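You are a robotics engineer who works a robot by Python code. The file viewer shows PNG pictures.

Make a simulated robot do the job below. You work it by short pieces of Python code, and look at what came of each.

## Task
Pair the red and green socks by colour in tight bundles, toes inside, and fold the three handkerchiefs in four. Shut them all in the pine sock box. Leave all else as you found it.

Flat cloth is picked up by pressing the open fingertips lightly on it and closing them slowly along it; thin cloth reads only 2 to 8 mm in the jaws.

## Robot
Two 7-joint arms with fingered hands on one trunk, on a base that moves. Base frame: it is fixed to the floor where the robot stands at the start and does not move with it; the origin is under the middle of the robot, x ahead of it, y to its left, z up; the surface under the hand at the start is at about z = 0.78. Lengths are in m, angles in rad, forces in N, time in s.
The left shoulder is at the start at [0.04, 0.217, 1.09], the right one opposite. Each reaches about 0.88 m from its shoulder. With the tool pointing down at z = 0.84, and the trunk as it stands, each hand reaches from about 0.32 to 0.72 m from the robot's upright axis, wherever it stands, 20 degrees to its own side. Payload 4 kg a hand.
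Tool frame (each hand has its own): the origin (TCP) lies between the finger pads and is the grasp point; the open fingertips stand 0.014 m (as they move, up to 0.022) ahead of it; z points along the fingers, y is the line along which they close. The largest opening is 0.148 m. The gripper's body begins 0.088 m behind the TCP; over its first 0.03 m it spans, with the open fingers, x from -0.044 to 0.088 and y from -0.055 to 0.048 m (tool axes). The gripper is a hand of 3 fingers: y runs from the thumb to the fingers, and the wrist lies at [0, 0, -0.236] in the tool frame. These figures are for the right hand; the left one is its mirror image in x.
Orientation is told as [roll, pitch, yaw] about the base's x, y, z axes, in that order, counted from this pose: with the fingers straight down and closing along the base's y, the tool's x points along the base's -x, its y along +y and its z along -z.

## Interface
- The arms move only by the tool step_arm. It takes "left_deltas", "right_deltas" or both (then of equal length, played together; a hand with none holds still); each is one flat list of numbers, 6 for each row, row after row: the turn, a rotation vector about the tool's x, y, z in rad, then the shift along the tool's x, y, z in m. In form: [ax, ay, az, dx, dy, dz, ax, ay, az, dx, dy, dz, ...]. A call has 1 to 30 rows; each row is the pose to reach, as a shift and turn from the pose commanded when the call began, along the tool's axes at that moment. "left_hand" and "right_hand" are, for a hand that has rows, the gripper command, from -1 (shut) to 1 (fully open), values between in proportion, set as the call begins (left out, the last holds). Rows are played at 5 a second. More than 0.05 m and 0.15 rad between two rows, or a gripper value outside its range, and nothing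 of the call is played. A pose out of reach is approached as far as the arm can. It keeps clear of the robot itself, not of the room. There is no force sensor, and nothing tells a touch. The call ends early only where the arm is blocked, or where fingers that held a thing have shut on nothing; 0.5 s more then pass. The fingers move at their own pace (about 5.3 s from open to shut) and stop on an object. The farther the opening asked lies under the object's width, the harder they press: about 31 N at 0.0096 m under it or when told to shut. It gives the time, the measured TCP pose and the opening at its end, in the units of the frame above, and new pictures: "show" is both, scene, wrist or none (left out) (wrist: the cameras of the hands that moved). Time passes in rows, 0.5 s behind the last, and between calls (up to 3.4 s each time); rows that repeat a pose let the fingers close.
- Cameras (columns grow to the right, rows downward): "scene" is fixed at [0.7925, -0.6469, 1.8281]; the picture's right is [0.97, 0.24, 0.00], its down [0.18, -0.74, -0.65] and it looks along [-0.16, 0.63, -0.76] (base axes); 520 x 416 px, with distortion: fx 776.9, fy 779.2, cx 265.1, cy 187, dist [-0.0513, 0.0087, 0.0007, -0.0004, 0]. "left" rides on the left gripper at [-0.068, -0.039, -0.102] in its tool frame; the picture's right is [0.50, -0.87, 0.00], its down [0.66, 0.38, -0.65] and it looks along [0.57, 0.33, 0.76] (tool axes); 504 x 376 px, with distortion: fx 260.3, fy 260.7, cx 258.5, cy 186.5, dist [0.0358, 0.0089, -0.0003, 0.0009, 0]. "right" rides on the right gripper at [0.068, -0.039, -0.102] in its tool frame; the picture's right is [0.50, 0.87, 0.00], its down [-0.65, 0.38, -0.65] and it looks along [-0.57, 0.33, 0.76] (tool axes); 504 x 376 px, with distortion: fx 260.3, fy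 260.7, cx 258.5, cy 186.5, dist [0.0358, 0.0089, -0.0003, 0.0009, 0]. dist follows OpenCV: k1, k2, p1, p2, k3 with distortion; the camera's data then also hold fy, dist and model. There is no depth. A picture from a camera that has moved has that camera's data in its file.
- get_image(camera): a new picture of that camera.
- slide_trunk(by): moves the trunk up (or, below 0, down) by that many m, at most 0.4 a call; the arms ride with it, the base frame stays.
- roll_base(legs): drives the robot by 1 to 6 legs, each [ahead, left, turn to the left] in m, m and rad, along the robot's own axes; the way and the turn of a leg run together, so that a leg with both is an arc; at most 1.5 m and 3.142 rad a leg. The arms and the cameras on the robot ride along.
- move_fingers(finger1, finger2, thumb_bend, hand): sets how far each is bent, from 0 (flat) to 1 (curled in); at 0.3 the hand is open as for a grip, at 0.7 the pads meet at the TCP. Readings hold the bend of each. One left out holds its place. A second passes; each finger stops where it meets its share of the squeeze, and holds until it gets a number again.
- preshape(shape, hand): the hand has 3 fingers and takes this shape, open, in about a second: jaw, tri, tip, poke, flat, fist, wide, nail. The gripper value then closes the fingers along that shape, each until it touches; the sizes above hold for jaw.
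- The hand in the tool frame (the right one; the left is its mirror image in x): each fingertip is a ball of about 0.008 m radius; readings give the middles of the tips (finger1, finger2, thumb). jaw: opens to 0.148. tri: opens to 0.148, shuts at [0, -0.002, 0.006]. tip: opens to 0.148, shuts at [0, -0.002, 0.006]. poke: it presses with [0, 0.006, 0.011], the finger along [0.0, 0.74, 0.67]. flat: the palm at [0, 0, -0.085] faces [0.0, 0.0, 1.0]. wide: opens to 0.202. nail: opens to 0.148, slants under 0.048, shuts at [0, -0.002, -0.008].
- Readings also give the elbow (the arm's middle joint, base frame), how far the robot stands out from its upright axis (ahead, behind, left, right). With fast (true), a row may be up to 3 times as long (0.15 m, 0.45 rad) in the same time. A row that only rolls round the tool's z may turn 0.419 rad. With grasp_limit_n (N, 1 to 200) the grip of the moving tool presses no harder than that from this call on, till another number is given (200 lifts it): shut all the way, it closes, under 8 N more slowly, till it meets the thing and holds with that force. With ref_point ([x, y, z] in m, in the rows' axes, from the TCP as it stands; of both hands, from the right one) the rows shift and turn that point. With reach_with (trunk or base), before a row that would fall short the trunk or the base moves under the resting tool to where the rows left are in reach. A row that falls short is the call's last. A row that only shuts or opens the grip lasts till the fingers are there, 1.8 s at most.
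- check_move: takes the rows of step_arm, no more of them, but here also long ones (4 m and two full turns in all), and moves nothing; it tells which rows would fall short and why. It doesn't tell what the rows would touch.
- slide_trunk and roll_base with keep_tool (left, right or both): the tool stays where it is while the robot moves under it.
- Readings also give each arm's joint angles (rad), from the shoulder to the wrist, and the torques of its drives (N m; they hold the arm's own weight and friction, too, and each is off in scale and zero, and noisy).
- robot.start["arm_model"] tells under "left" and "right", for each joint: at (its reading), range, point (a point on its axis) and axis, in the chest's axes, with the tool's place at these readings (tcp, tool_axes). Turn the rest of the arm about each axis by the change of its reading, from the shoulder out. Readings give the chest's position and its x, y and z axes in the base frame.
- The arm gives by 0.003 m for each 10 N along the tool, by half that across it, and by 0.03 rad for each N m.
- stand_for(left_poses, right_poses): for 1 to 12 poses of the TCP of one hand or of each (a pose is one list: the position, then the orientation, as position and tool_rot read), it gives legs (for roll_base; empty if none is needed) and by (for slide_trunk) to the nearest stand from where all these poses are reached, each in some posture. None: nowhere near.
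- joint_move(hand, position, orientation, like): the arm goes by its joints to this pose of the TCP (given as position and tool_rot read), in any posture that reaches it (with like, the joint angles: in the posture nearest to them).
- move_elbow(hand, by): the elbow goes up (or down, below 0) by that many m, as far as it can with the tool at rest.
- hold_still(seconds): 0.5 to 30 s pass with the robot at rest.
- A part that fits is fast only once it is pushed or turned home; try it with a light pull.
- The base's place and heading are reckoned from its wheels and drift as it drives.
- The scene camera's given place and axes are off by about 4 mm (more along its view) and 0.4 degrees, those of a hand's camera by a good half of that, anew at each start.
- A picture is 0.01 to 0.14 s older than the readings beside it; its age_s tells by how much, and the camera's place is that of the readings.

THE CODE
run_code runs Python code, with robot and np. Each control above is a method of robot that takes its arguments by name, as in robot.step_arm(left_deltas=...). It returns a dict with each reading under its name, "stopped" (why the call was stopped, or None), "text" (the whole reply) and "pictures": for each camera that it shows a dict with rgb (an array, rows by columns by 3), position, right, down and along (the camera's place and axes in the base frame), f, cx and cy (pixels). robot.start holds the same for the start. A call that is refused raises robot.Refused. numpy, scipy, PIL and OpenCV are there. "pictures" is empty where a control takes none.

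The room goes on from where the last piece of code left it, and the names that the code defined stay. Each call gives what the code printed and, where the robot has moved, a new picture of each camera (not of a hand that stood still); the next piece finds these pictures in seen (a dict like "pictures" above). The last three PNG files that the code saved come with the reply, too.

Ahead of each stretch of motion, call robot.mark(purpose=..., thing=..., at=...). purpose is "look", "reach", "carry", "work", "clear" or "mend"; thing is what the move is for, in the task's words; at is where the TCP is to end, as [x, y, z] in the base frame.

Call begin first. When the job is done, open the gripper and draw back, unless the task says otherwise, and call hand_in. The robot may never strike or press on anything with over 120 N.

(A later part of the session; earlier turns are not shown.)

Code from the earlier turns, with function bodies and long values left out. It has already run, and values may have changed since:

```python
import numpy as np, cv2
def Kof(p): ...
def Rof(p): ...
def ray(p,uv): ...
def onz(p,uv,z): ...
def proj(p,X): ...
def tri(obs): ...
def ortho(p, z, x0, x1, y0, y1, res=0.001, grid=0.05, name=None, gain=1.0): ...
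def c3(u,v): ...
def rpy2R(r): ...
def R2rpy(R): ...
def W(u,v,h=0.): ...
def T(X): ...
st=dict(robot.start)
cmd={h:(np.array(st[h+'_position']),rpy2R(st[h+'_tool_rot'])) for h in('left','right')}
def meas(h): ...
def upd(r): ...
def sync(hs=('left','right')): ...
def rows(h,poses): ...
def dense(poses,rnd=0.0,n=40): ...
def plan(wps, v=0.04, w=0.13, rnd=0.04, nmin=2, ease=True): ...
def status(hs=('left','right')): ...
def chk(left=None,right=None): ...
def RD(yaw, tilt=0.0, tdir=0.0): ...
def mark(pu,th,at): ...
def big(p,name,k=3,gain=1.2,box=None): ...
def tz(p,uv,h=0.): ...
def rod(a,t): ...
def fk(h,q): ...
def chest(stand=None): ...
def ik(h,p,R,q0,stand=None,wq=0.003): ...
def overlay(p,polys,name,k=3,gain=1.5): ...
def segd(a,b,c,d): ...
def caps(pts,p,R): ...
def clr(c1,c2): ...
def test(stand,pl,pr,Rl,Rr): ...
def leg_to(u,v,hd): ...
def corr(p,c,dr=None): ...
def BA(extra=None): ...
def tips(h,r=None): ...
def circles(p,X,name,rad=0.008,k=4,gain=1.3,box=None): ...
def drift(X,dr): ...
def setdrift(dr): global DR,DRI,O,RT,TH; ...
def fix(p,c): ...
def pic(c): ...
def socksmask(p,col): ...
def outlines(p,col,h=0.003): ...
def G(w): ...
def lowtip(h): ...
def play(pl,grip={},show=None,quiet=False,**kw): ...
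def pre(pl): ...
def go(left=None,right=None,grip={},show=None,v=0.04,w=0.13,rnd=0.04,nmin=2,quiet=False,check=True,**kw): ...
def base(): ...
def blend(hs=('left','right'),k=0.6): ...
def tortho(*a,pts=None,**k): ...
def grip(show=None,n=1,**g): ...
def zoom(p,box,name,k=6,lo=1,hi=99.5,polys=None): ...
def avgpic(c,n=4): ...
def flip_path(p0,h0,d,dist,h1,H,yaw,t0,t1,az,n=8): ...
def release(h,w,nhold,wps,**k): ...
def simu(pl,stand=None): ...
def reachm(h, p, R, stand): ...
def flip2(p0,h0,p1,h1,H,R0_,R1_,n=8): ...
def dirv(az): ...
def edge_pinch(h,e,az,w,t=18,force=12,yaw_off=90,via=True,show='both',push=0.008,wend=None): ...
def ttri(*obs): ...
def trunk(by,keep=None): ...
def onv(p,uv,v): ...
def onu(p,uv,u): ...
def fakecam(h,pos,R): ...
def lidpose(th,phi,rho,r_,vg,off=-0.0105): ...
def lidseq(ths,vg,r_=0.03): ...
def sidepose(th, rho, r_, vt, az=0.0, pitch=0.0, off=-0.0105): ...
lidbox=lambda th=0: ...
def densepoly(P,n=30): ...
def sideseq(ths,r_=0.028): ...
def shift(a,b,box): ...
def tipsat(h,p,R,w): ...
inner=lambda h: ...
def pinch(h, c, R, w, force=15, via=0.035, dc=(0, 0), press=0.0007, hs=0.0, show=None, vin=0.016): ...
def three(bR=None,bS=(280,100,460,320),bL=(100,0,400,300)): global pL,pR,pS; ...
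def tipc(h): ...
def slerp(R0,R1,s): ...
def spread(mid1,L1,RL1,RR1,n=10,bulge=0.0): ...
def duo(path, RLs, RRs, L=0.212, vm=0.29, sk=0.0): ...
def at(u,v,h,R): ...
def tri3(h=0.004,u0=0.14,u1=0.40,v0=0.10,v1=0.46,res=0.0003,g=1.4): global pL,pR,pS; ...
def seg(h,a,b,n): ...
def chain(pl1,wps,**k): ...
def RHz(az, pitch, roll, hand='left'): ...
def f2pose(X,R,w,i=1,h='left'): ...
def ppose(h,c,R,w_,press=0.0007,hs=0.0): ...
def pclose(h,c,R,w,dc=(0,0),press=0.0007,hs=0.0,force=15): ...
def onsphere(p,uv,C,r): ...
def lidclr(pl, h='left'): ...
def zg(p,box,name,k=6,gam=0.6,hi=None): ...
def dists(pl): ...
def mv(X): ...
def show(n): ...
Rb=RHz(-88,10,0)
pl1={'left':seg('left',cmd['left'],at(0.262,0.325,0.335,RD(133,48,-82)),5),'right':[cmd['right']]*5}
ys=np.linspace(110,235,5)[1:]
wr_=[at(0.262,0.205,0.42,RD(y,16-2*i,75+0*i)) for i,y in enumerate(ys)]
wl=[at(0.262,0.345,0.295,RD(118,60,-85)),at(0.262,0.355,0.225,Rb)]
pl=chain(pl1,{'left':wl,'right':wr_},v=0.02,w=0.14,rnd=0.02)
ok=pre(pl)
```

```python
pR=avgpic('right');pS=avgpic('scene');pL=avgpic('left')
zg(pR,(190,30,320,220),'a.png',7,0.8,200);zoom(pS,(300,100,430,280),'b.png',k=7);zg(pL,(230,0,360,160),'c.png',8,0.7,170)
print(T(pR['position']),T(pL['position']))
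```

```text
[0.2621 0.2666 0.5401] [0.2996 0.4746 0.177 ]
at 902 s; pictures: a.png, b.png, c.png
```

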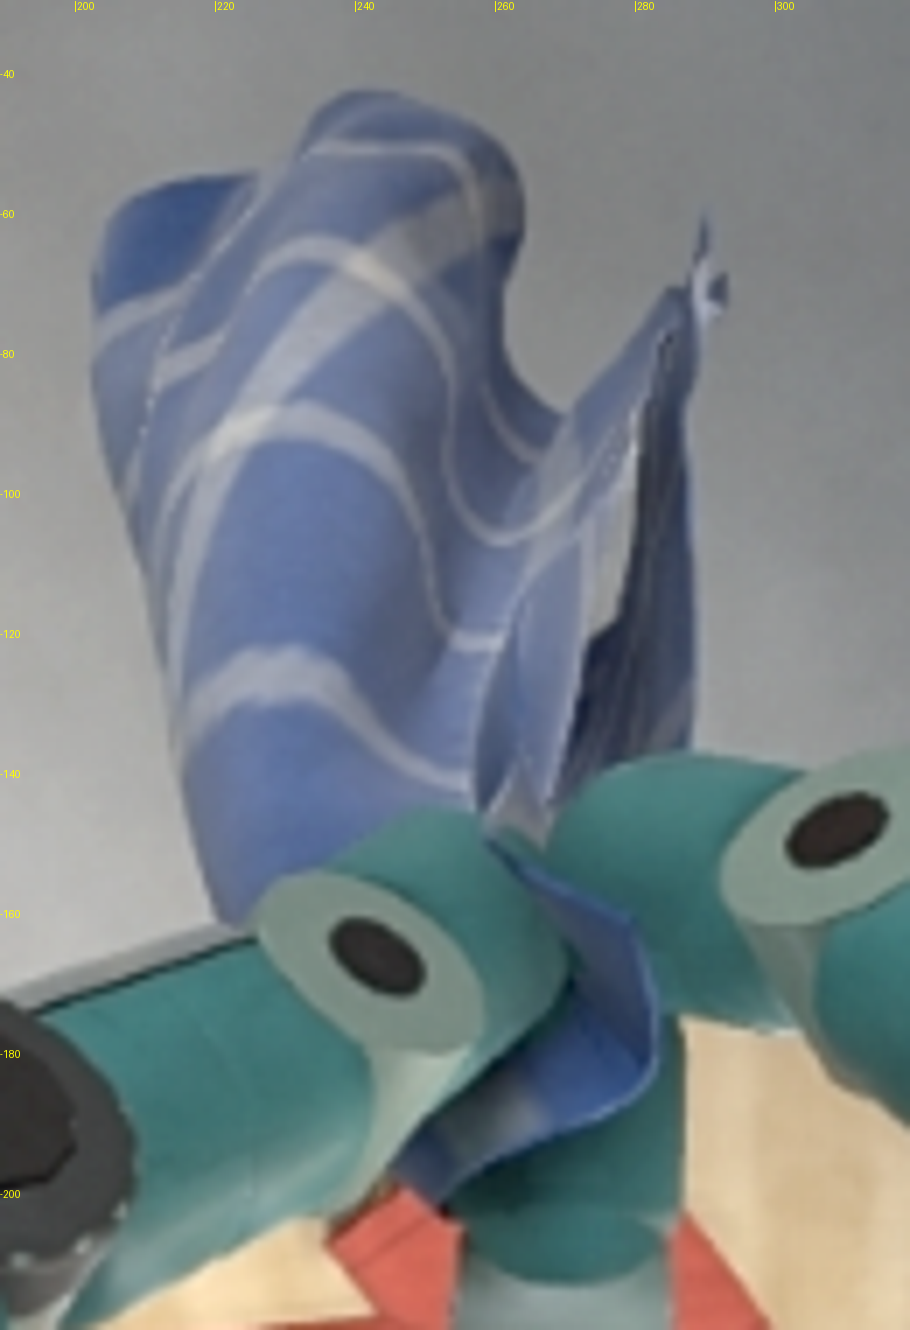

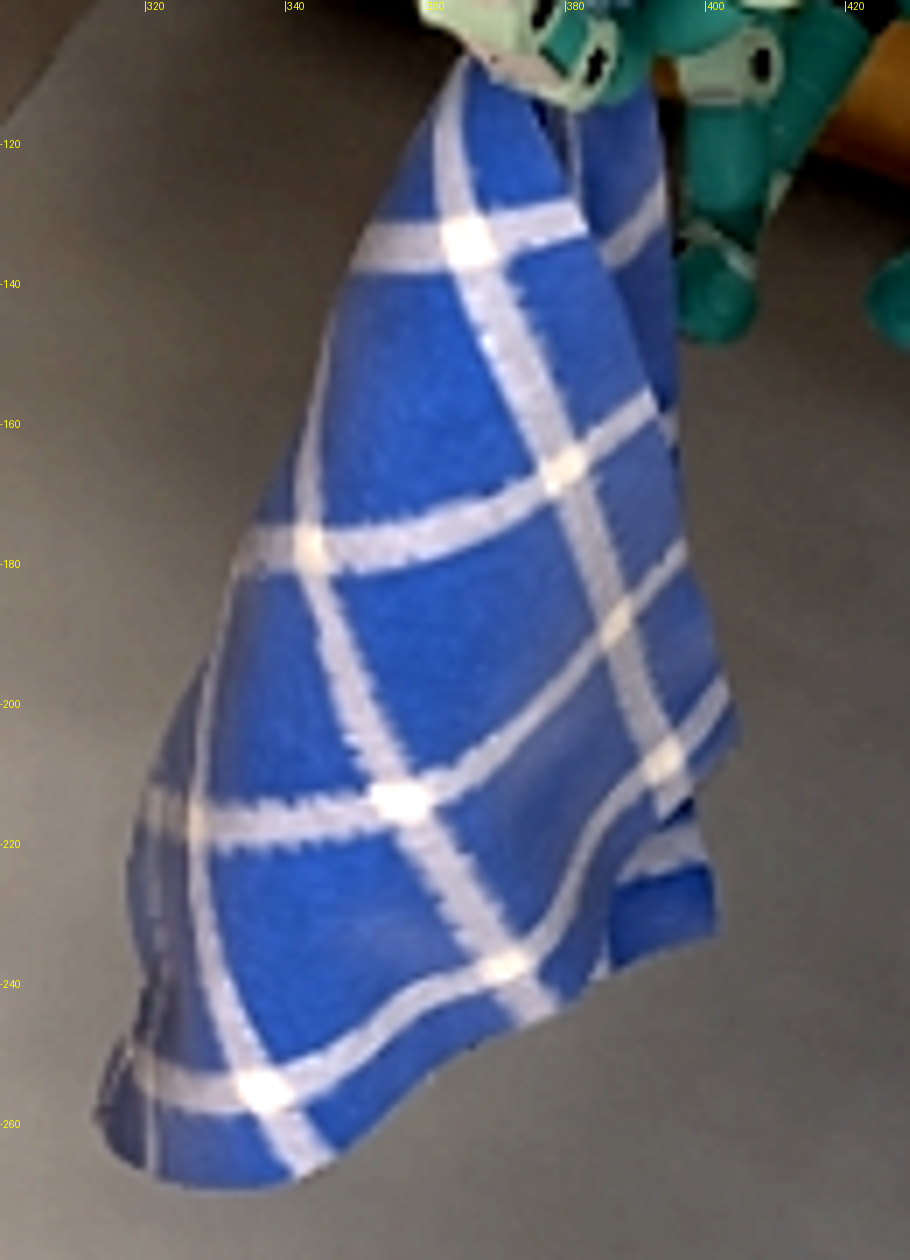

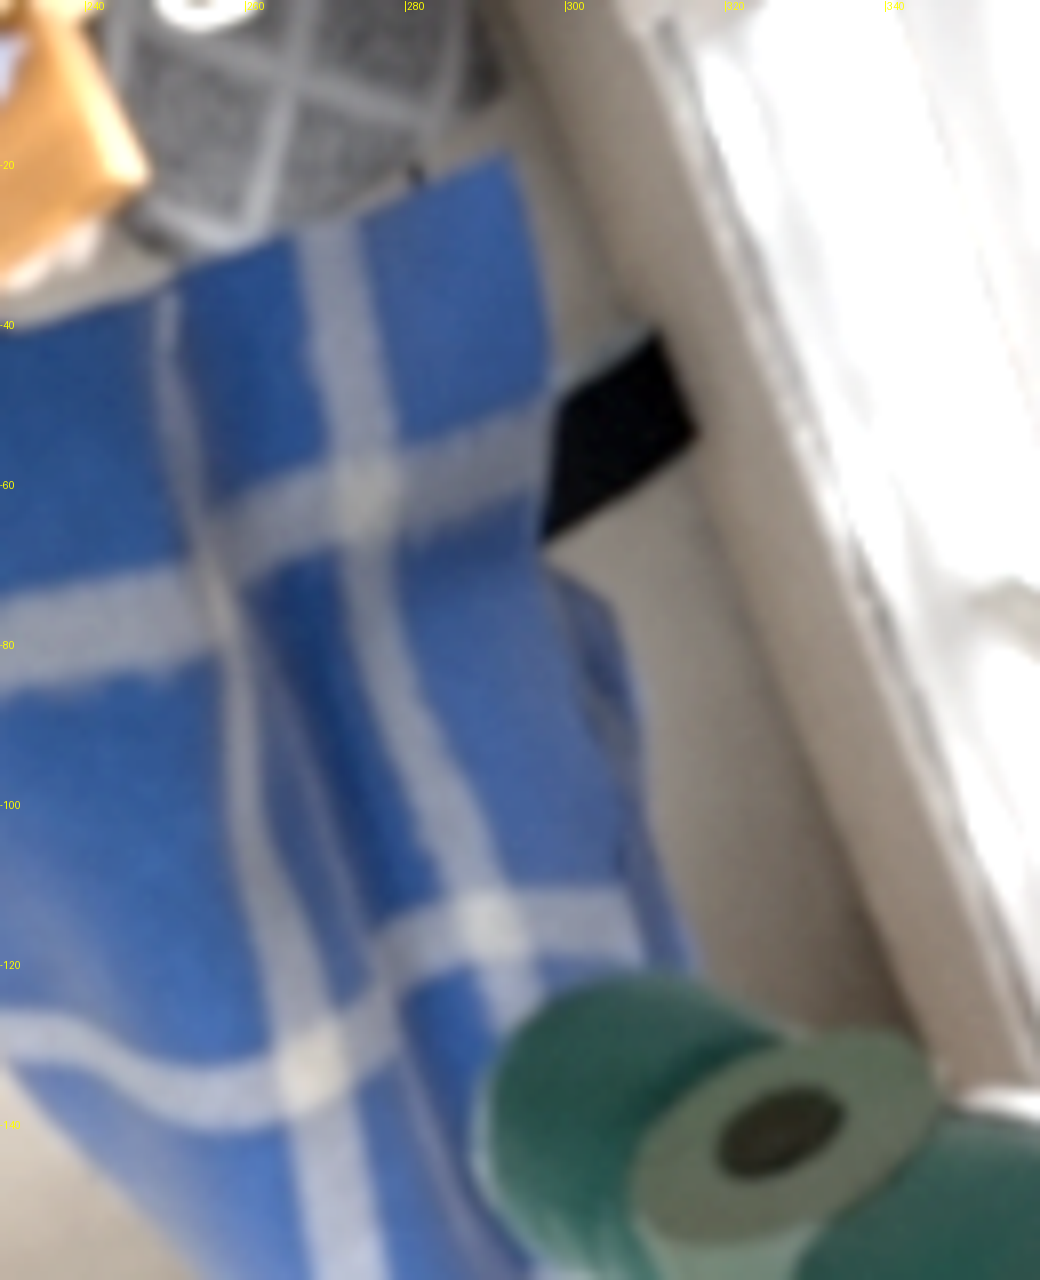

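```python
pR2=avgpic('right');pS2=avgpic('scene');pL2=avgpic('left')
for n,a,b,c in [('near',(292.5,18),(289.5,59),(401.5,233)),('far',(305,74),(285,70),(405,205))]:
    print(n);ttri((pL,a),(pR,b));ttri((pL,a),(pS,c));ttri((pR,b),(pS,c));X=ttri((pL,a),(pR,b),(pS,c));print('dist',np.linalg.norm(W(*X)-tipc('right')))
print('cross near');ttri((pL,(275,63)),(pR,(291,70)))
print('stripe end near');ttri((pL,(298,55)),(pS,(400,220)));ttri((pL,(298,55)),(pR,(293,71)))
print('bottom stripe end');ttri((pL,(270,28)),(pS,(385.5,238)))
zg(pR2,(190,30,320,220),'a.png',7,0.8,200);zoom(pS2,(300,100,430,280),'b.png',k=7);zg(pL2,(230,0,360,160),'c.png',8,0.7,170)
```

```text
near
[0.3111 0.2303 0.1773] [array([-2.4,  1.2]), array([ 1.6, -0.3])]
[0.3124 0.2197 0.1778] [array([-1.3,  1.2]), array([0.8, 0.4])]
[0.3098 0.2288 0.1664] [array([-0.6,  0.3]), array([0.6, 0. ])]
[0.311  0.2269 0.1748] [array([-4.1, -1.9]), array([1.2, 2.6]), array([ 1.6, -2.3])]
dist 0.2509757118428187
far
[0.3019 0.224  0.2192] [array([-3.9,  1.7]), array([ 3.1, -0.5])]
[0.3043 0.2362 0.2177] [array([-0.7,  0.7]), array([0.5, 0.3])]
[0.3015 0.2264 0.2278] [array([ 3.8, -1.8]), array([-3.2, -0.4])]
[0.3027 0.2275 0.2215] [array([-1.5,  4.3]), array([ 4.1, -3.7]), array([-2.7,  2.4])]
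dist 0.2038731803491611
cross near
[0.2969 0.2213 0.2006] [array([11.6, -5.1]), array([-8.9,  0.5])]
stripe end near
[0.3058 0.2195 0.2038] [array([-0.6,  0.5]), array([0.4, 0.2])]
[0.3079 0.2198 0.2038] [array([ 1.7, -0.8]), array([-1.3,  0.2])]
bottom stripe end
[0.2943 0.2032 0.1742] [array([-0.,  0.]), array([0., 0.])]
at 902 s; pictures: a.png, b.png, c.png
```

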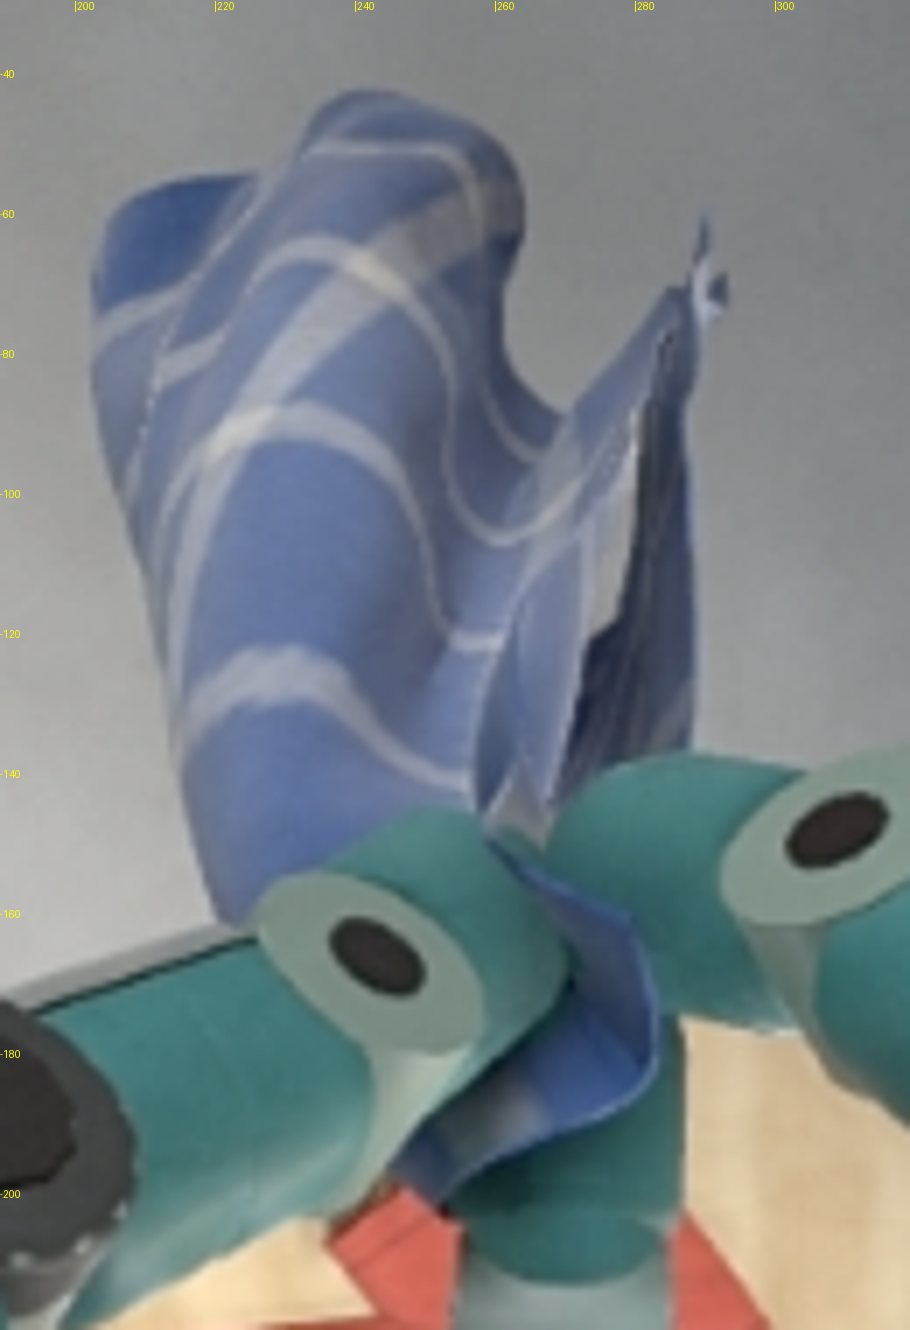

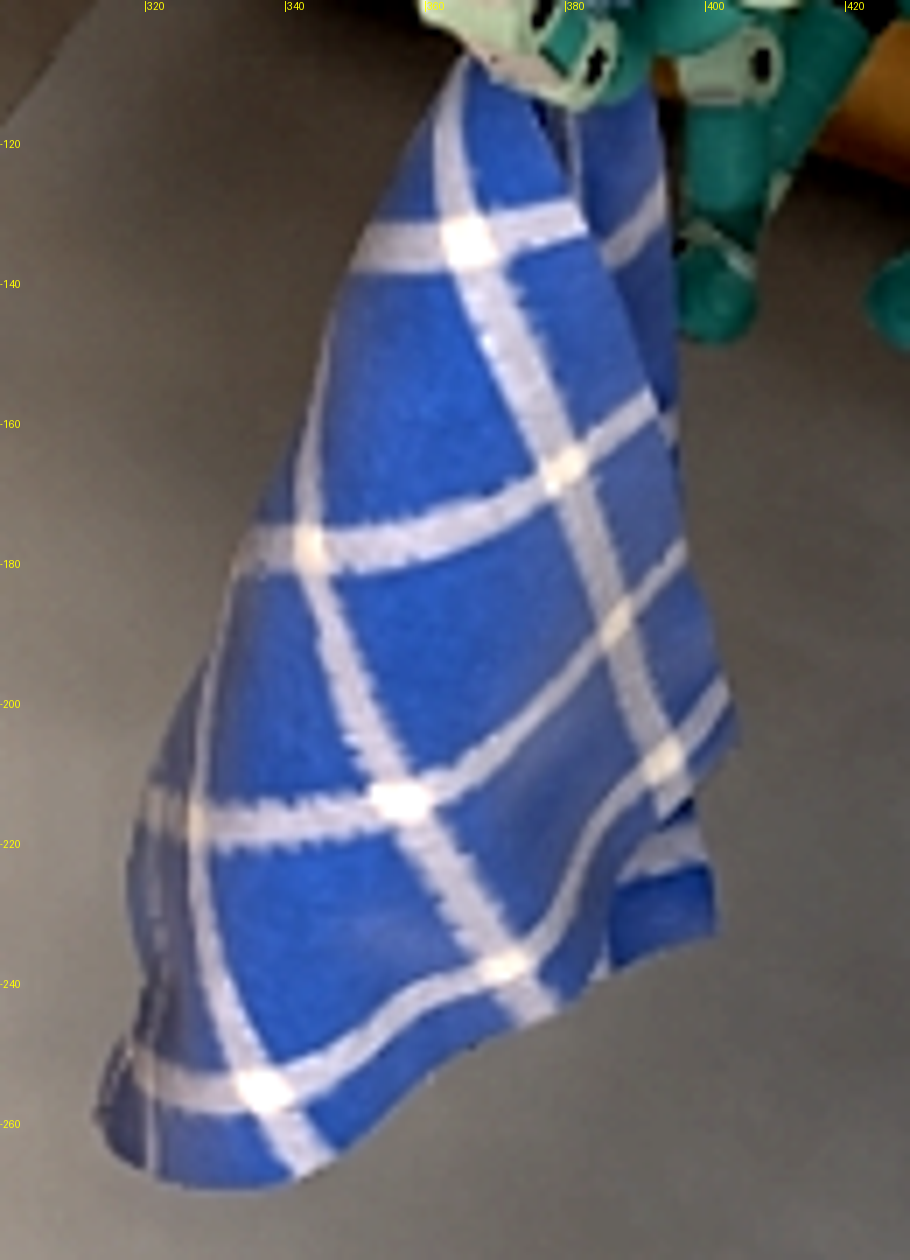

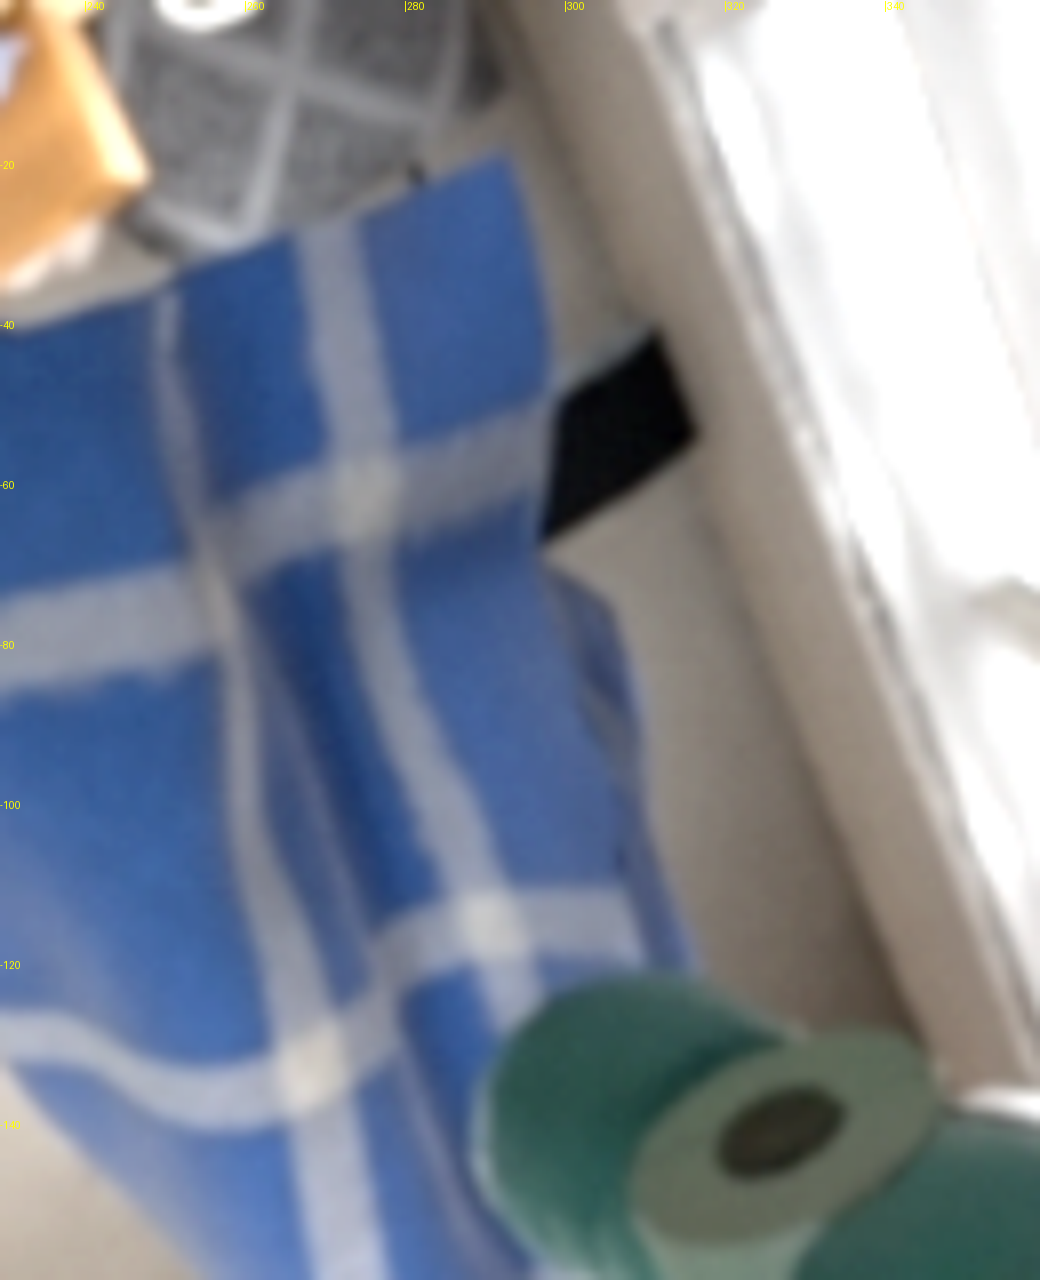

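```python
P0=tipc('right');D=W(0.303,0.228,0.221)
def online(p,uv,A,B):
    o=np.array(p['position']);d=ray(p,uv);d=np.array(d[1]) if isinstance(d,tuple) else d
    M=np.c_[B-A,-d];s=np.linalg.lstsq(M,o-A,rcond=None)[0];X=A+s[0]*(B-A);return round(s[0]*np.linalg.norm(B-A),4),round(np.linalg.norm(X-(o+s[1]*d)),4)
for uv in [(382,130),(393,156),(397,178),(403,198),(405,205)]: print(uv,online(pS,uv,P0,D))
zg(pR2,(225,125,305,215),'a.png',12,0.7,160)
zg(pL2,(290,150,390,280),'c.png',9,0.6,170)
zoom(pS2,(350,70,420,140),'b.png',k=13)
print(proj(pR,tipc('right')[None]),proj(pS,tipc('right')[None]),proj(pL,tipc('right')[None]))
print(st['right_fingertips'])
```

```text
Traceback (most recent call last):
  File "code310", line 5, in <module>
    for uv in [(382,130),(393,156),(397,178),(403,198),(405,205)]: print(uv,online(pS,uv,P0,D))
                                                                            ~~~~~~^^^^^^^^^^^^
  File "code310", line 4, in online
    M=np.c_[B-A,-d];s=np.linalg.lstsq(M,o-A,rcond=None)[0];X=A+s[0]*(B-A);return round(s[0]*np.linalg.norm(B-A),4),round(np.linalg.norm(X-(o+s[1]*d)),4)
      ~~~~~^^^^^^^^
ValueError: all the input array dimensions except for the concatenation axis must match exactly, but along dimension 0, the array at index 0 has size 3 and the array at index 1 has size 1
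at 902 s; pictures: none, as the robot has not moved
```

```python
def online(p,uv,A,B):
    o=np.array(p['position']);d=np.array(ray(p,uv)).reshape(-1)[-3:]
    M=np.c_[B-A,-d];s=np.linalg.lstsq(M,o-A,rcond=None)[0];X=A+s[0]*(B-A);return round(s[0]*np.linalg.norm(B-A),4),round(np.linalg.norm(X-(o+s[1]*d)),4)
for uv in [(382,130),(393,156),(397,178),(403,198),(405,205)]: print(uv,online(pS,uv,P0,D))
zg(pR2,(225,125,305,215),'a.png',12,0.7,160)
zg(pL2,(290,150,390,280),'c.png',9,0.6,170)
zoom(pS2,(350,70,420,140),'b.png',k=13)
print(proj(pR,tipc('right')[None]),proj(pS,tipc('right')[None]),proj(pL,tipc('right')[None]))
print(st['right_fingertips'])
```

```text
(382, 130) (np.float64(0.0478), np.float64(0.0095))
(393, 156) (np.float64(0.098), np.float64(0.0015))
(397, 178) (np.float64(0.1415), np.float64(0.001))
(403, 198) (np.float64(0.1845), np.float64(0.0026))
(405, 205) (np.float64(0.2001), np.float64(0.0038))
[[262.2651 169.2478]] [[385.0535 100.5955]] [[337.1802 232.9476]]
[[0.0095, 0.0069, 0.0079], [-0.0057, 0.0084, 0.0071], [-0.0001, -0.004, 0.0073]]
at 902 s; pictures: a.png, c.png, b.png
```

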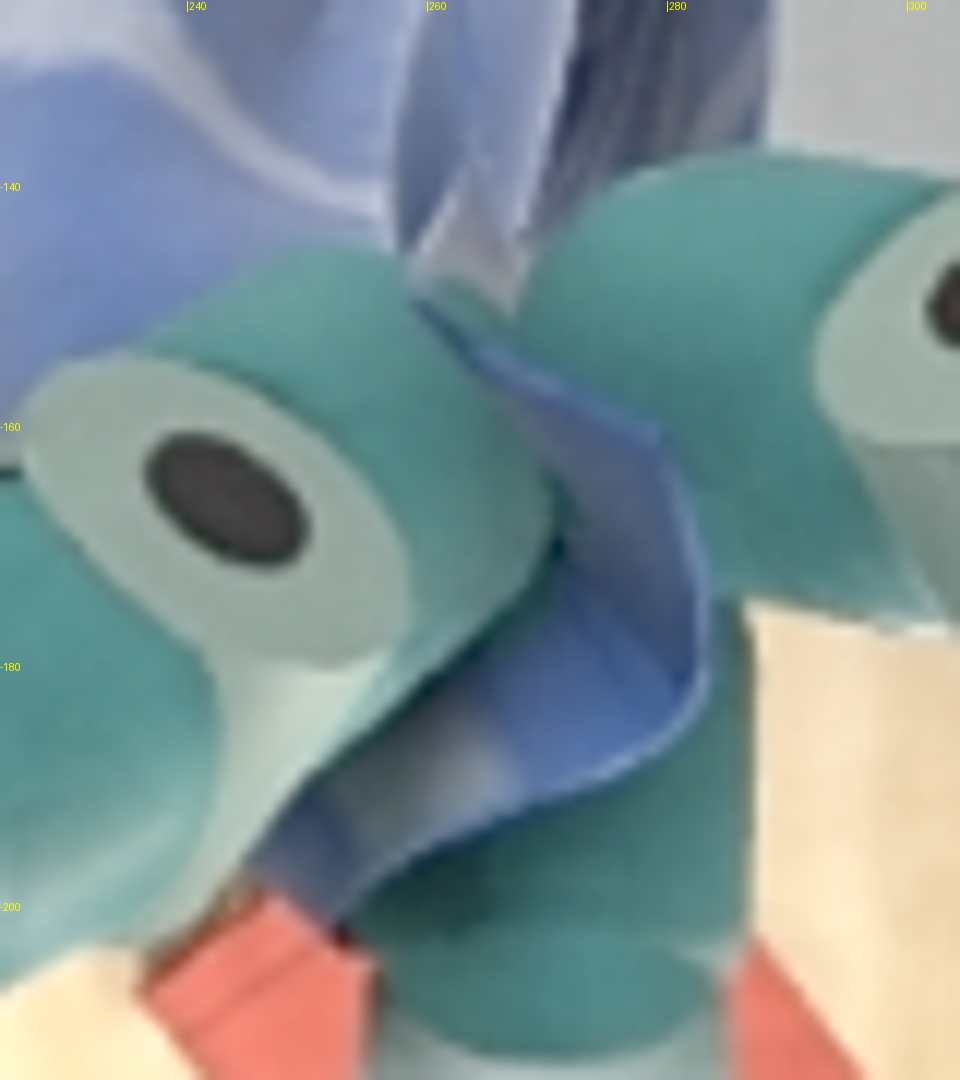

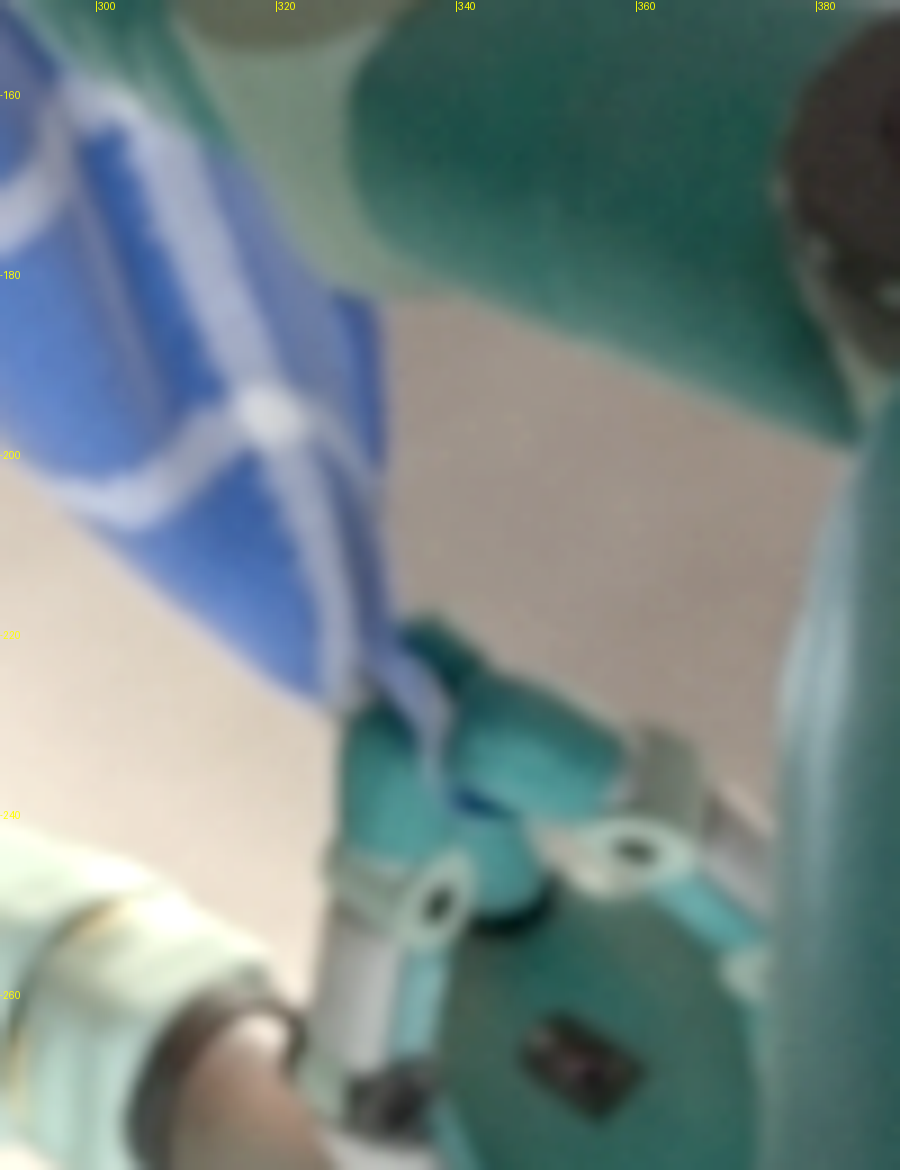

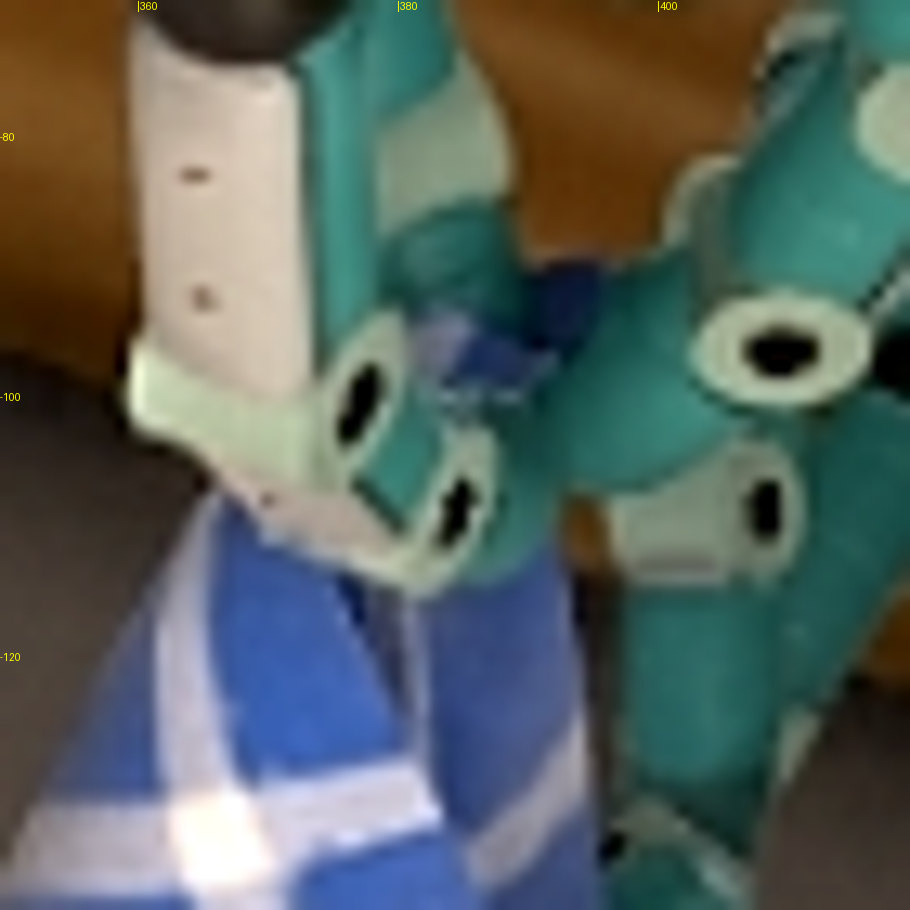

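```python
print(proj(pR,W(0.3124,0.2197,0.1778)[None]),proj(pR,W(0.3043,0.2362,0.2177)[None]))
RR5=RD(265,10,105)
Rb=RHz(-98,8,0);Cb=np.array([0.2805,0.2264,0.211]);pg=at(*Cb,Rb);hv=(pg[0]-0.075*Rb[:,2],Rb)
pl=plan({'left':[hv],'right':[at(0.25,0.205,0.44,RR5)]},v=0.012,w=0.07)
ok=pre(pl);print(ok,len(pl['left']));simu(pl);lidclr({'left':pl['left']+[pg]})
q=np.array(st['left_joint angles'])
for p,R in pl['left']+[pg]: q,er,pts=ik('left',p,R,q,None)
print(q.round(2),T(pts[3]).round(3),T(pts[5]).round(3))
```

```text
[[292.34    68.0296]] [[289.7812  56.9981]]
True 10
[(0, 0, 267), (0, 0, 265), (0, 0, 263), (0, 0, 262), (0, 0, 260), (0, 0, 259), (0, 0, 258), (0, 0, 257), (0, 0, 257), (0, 2, 257)]
{'left': array([ 1.0213,  0.676 , -0.9761,  1.4094, -1.0468,  1.2808, -0.1223]), 'right': array([ 2.2375,  0.2188, -1.783 ,  1.0894, -1.5557,  2.1371, -2.962 ])}
[(94, 50, 0), (88, 48, 0), (81, 47, 0), (75, 46, 0), (69, 45, 0), (64, 44, 0), (59, 44, 0), (56, 44, 0), (55, 44, 0), (54, 44, 0), (114, 30, 0)]
[ 1.01  0.56 -1.01  1.45 -1.09  1.11  0.  ]
[ 1.01  0.56 -1.01  1.45 -1.09  1.11  0.  ] [0.103 0.645 0.215] [0.314 0.463 0.245]
at 902 s; pictures: scene
```

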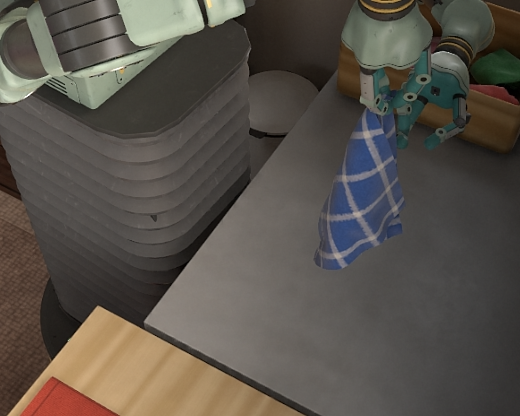

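```python
RR5=RD(260,12,90)
Rb=RHz(-100,9,0);Cb=np.array([0.283,0.224,0.211]);pg=at(*Cb,Rb);hv=(pg[0]-0.072*Rb[:,2],Rb)
pl=plan({'left':[hv],'right':[at(0.25,0.205,0.44,RR5)]},v=0.012,w=0.06)
ok=pre(pl);print(ok,len(pl['left']));simu(pl);lidclr({'left':pl['left']+[pg]})
if ok:
    mark('reach','blue handkerchief',W(*Cb));play(pl,grip={'left':G(0.034)})
```

```text
True 10
[(0, 0, 266), (0, 0, 265), (0, 0, 262), (0, 0, 260), (0, 0, 259), (0, 0, 257), (0, 0, 256), (0, 0, 255), (0, 0, 255), (0, 0, 254)]
{'left': array([ 1.0609,  0.6429, -1.0013,  1.3486, -1.0658,  1.343 , -0.1553]), 'right': array([ 2.2857,  0.2487, -1.863 ,  1.1511, -1.4105,  1.9866, -2.8173])}
[(94, 50, 0), (87, 49, 0), (79, 48, 0), (71, 47, 0), (65, 47, 0), (59, 47, 0), (55, 48, 0), (53, 49, 0), (52, 50, 0), (52, 51, 0), (112, 36, 0)]
[ 1.04  0.53 -1.03  1.4  -1.1   1.18 -0.04]
left T [0.2967 0.3    0.2236] err mm [0.3 0.  0.4] rot err 0.004 w 0.0335 q [1.049, 0.653, -0.997, 1.375, -1.068, 1.325, -0.143] elb [0.0956 0.6764 0.234 ]
right T [0.25   0.2035 0.4473] err mm [-0.  -0.2  1.4] rot err 0.007 w 0.0 q [2.288, 0.269, -1.845, 1.203, -1.415, 1.962, -2.77] elb [ 0.0408 -0.0255  0.603 ]
at 904 s; pictures: scene, right, left
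```

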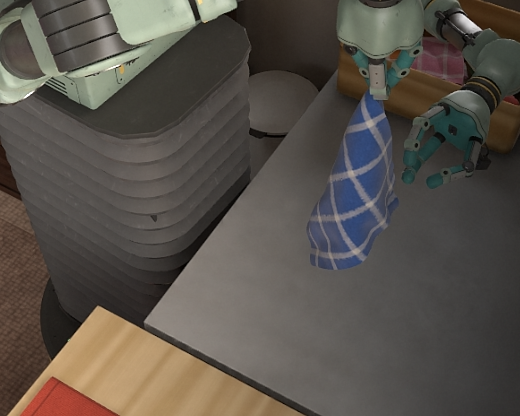

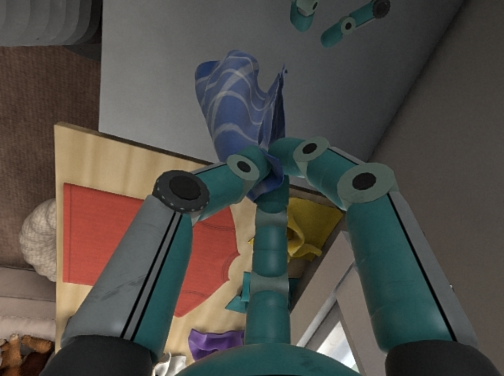

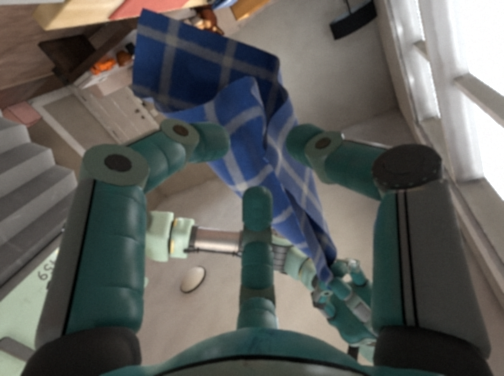

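```python
pL0=pL2
pR=avgpic('right');pS=avgpic('scene');pL=avgpic('left')
zg(pR,(190,30,320,170),'a.png',7,0.8,200);zoom(pS,(320,110,440,260),'b.png',k=8);zg(pL,(180,20,360,220),'c.png',6,0.7,170)
print(T(pR['position']),T(pL['position']))
```

```text
[0.2201 0.2563 0.5613] [0.3564 0.4032 0.1721]
at 905 s; pictures: a.png, b.png, c.png
```

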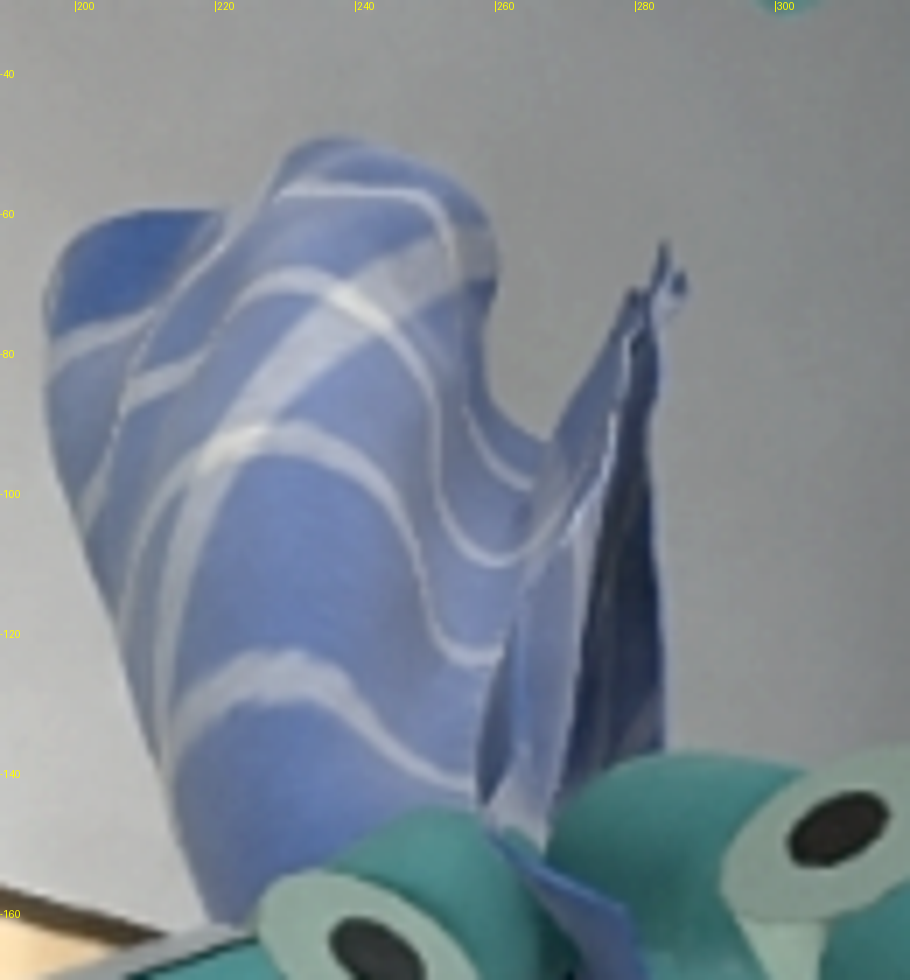

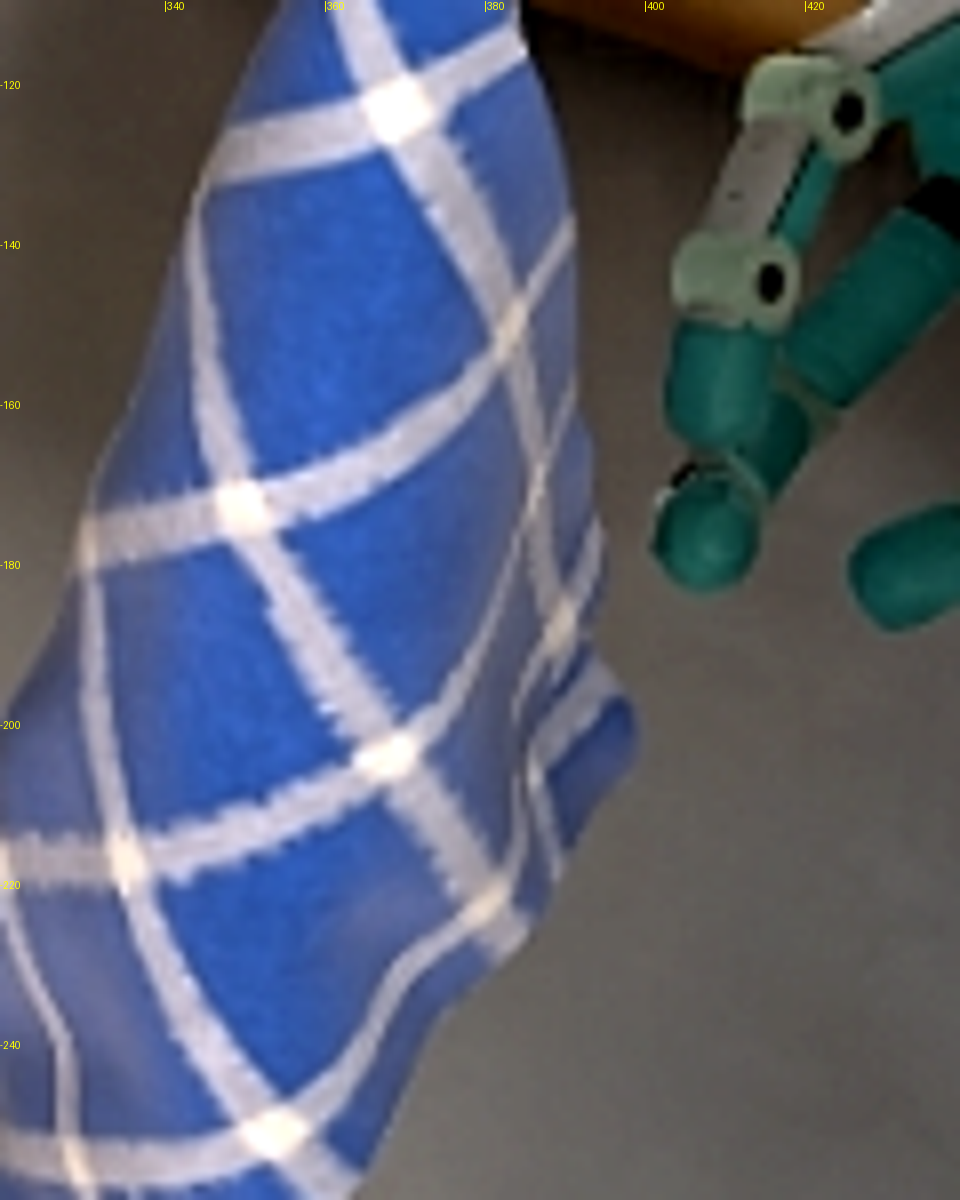

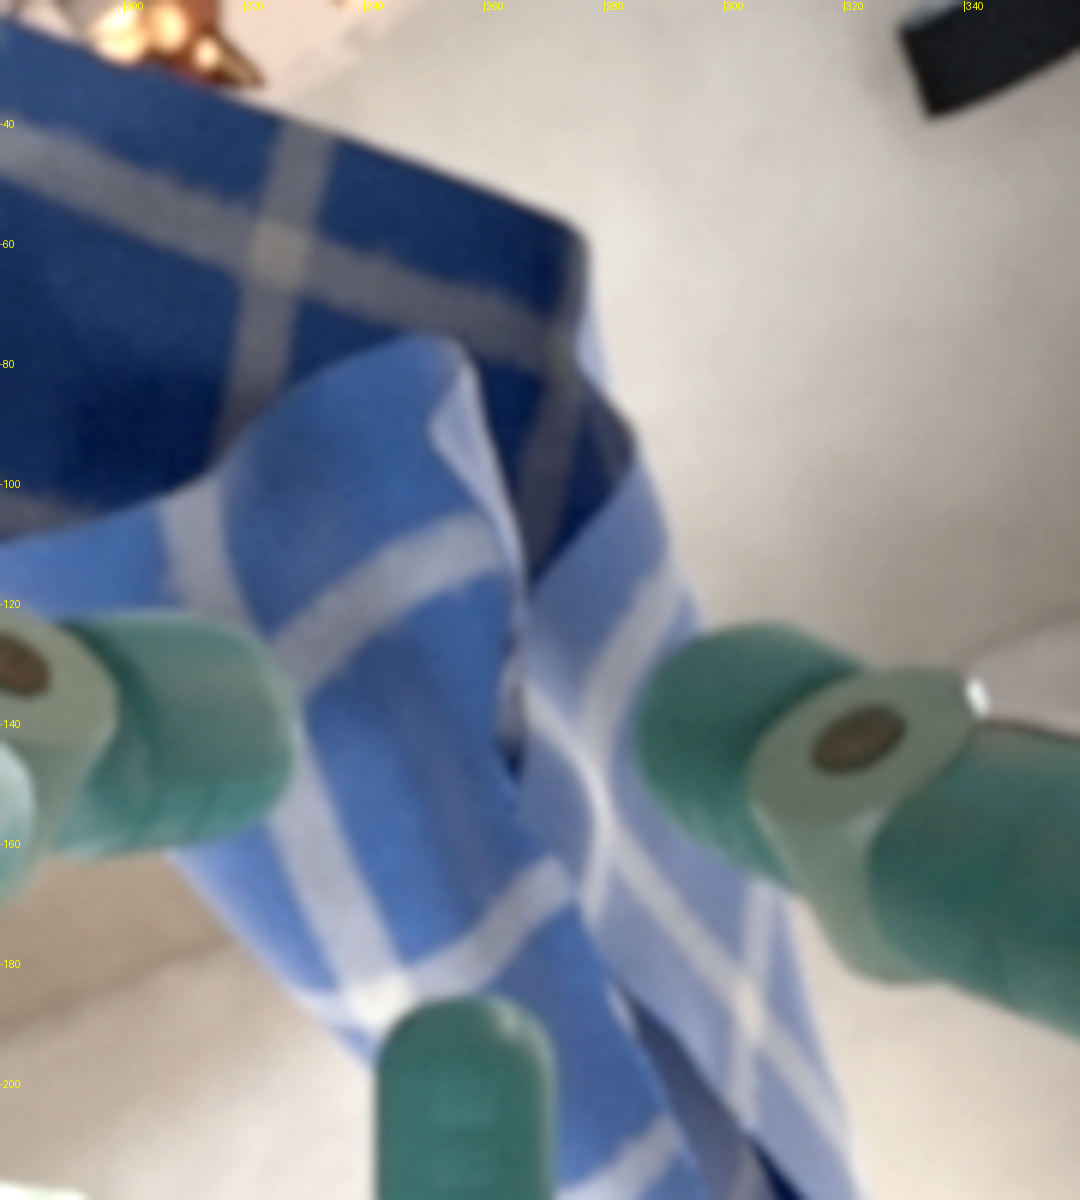

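```python
for n,a,c in [('corner a',(251,91),(398,199)),('corner b',(255,76),(398.5,203)),('corner c',(240,79),(395,208)),('vstripe end',(263,108),(395,194)),('bstripe end',(211,100),(389,217)),('cross',(225,132),(386,205)),('far corner',(266,158),(395,181)),('far bstripe',(268,136),(389,193)),('far st2',(292,116),(383,227)),('far fold',(285,93),(376,234))]:
    print(n,end=' ');X=ttri((pL,a),(pS,c));print('     R',proj(pR,W(*X)[None]).round(0))
```

```text
corner a [0.2918 0.2532 0.198 ] [array([-4.9,  9.2]), array([2.1, 3.6])]
     R [[288.  62.]]
corner b [0.2957 0.2504 0.1927] [array([-6.7, 11.6]), array([2.9, 4.4])]
     R [[290.  65.]]
corner c [0.2897 0.2465 0.1881] [array([-2.2,  4.1]), array([1. , 1.6])]
     R [[284.  66.]]
vstripe end [0.289  0.2455 0.2129] [array([-5.5, 10.7]), array([2.5, 4.8])]
     R [[286.  69.]]
bstripe end [0.2762 0.2428 0.1829] [array([  7.1, -16.3]), array([-3.1, -7. ])]
     R [[273.  65.]]
cross [0.2703 0.2428 0.2054] [array([  5. , -13.5]), array([-2.1, -6.6])]
     R [[271.  65.]]
far corner [0.2803 0.2488 0.2406] [array([-0.5,  1.6]), array([0.2, 0.8])]
     R [[284.  65.]]
far bstripe [0.281  0.2301 0.2335] [array([-1.2,  2.7]), array([0.6, 1.5])]
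     R [[278.  82.]]
far st2 [0.2932 0.1722 0.2406] [array([ 3.1, -4.8]), array([-2. , -3.2])]
     R [[271. 132.]]
far fold [0.2906 0.1664 0.2234] [array([-0.,  0.]), array([0., 0.])]
     R [[266. 132.]]
at 905 s; pictures: none, as the robot has not moved
```

```python
for n,a in [('tip',(251,91)),('bend',(255,76)),('vstripe',(263,108)),('bstripe',(211,100)),('cross',(225,132)),('cross2',(243,185)),('vstripe2',(273,166))]:
    print(n)
    o=np.array(pL['position']);d=np.array(ray(pL,a)).reshape(-1)[-3:]
    for v in (0.21,0.225,0.24,0.255,0.27):
        To=T(o);Td=T(o+d)-To;X=To+Td*(v-To[1])/Td[1];Xw=W(*X)
        print('   ',X.round(4),proj(pS,Xw[None]).round(1),proj(pR,Xw[None]).round(1))
pS3=avgpic('scene');pL3=avgpic('left')
zoom(pS3,(365,160,415,240),'b.png',k=14);zg(pL3,(200,60,300,180),'c.png',9,0.7,170)
```

```text
tip
    [0.2803 0.21   0.2012] [[380.5 218.9]] [[268.5  93.7]]
    [0.2862 0.225  0.199 ] [[388.6 214.2]] [[276.5  83.3]]
    [0.2921 0.24   0.1967] [[396.5 209.6]] [[284.6  72.8]]
    [0.298  0.255  0.1944] [[404.4 205. ]] [[293.   61.9]]
    [0.3039 0.27   0.1922] [[412.1 200.5]] [[301.6  50.8]]
bend
    [0.2885 0.21   0.1935] [[385.3 224.6]] [[273.5  94.6]]
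    [0.2938 0.225  0.1919] [[392.9 219.4]] [[281.   84.5]]
    [0.2991 0.24   0.1902] [[400.5 214.4]] [[288.6  74. ]]
    [0.3043 0.255  0.1885] [[407.9 209.3]] [[296.5  63.3]]
    [0.3096 0.27   0.1869] [[415.2 204.4]] [[304.6  52.3]]
vstripe
    [0.2822 0.21   0.2165] [[383.  212.5]] [[271.2  96.4]]
    [0.288 0.225 0.213] [[391.  208.3]] [[279.3  85.5]]
    [0.2937 0.24   0.2096] [[398.8 204.2]] [[287.5  74.4]]
    [0.2995 0.255  0.2062] [[406.4 200.1]] [[295.9  63.1]]
    [0.3053 0.27   0.2027] [[414.  196.2]] [[304.4  51.6]]
bstripe
    [0.247  0.21   0.1926] [[358.2 213.5]] [[244.3  84. ]]
    [0.2555 0.225  0.191 ] [[368.1 209.3]] [[253.9  74.4]]
    [0.264  0.24   0.1894] [[377.8 205.2]] [[263.7  64.5]]
    [0.2725 0.255  0.1878] [[387.3 201.1]] [[273.8  54.3]]
    [0.281  0.27   0.1862] [[396.8 197.1]] [[284.1  43.9]]
cross
    [0.2417 0.21   0.2203] [[356.6 199.5]] [[240.9  86. ]]
    [0.2506 0.225  0.2166] [[366.7 196.5]] [[251.5  75.5]]
    [0.2595 0.24   0.2128] [[376.7 193.4]] [[262.1  64.9]]
    [0.2684 0.255  0.2091] [[386.5 190.5]] [[273.   54.1]]
    [0.2773 0.27   0.2053] [[396.1 187.6]] [[283.9  43.1]]
cross2
    [0.2261 0.21   0.2744] [[349.5 169.2]] [[227.5  89.2]]
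    [0.2362 0.225  0.2664] [[360.6 168.7]] [[241.   76.6]]
    [0.2463 0.24   0.2585] [[371.4 168.2]] [[254.3  64.3]]
    [0.2564 0.255  0.2506] [[382.  167.7]] [[267.4  52. ]]
    [0.2665 0.27   0.2426] [[392.4 167.3]] [[280.3  39.9]]
vstripe2
    [0.2643 0.21   0.2663] [[374.9 183.9]] [[261.4  99.7]]
    [0.2714 0.225  0.259 ] [[383.8 182.1]] [[271.5  87. ]]
    [0.2786 0.24   0.2517] [[392.5 180.3]] [[281.5  74.2]]
    [0.2857 0.255  0.2443] [[401.  178.6]] [[291.5  61.6]]
    [0.2929 0.27   0.237 ] [[409.3 176.9]] [[301.5  48.9]]
at 905 s; pictures: b.png, c.png
```

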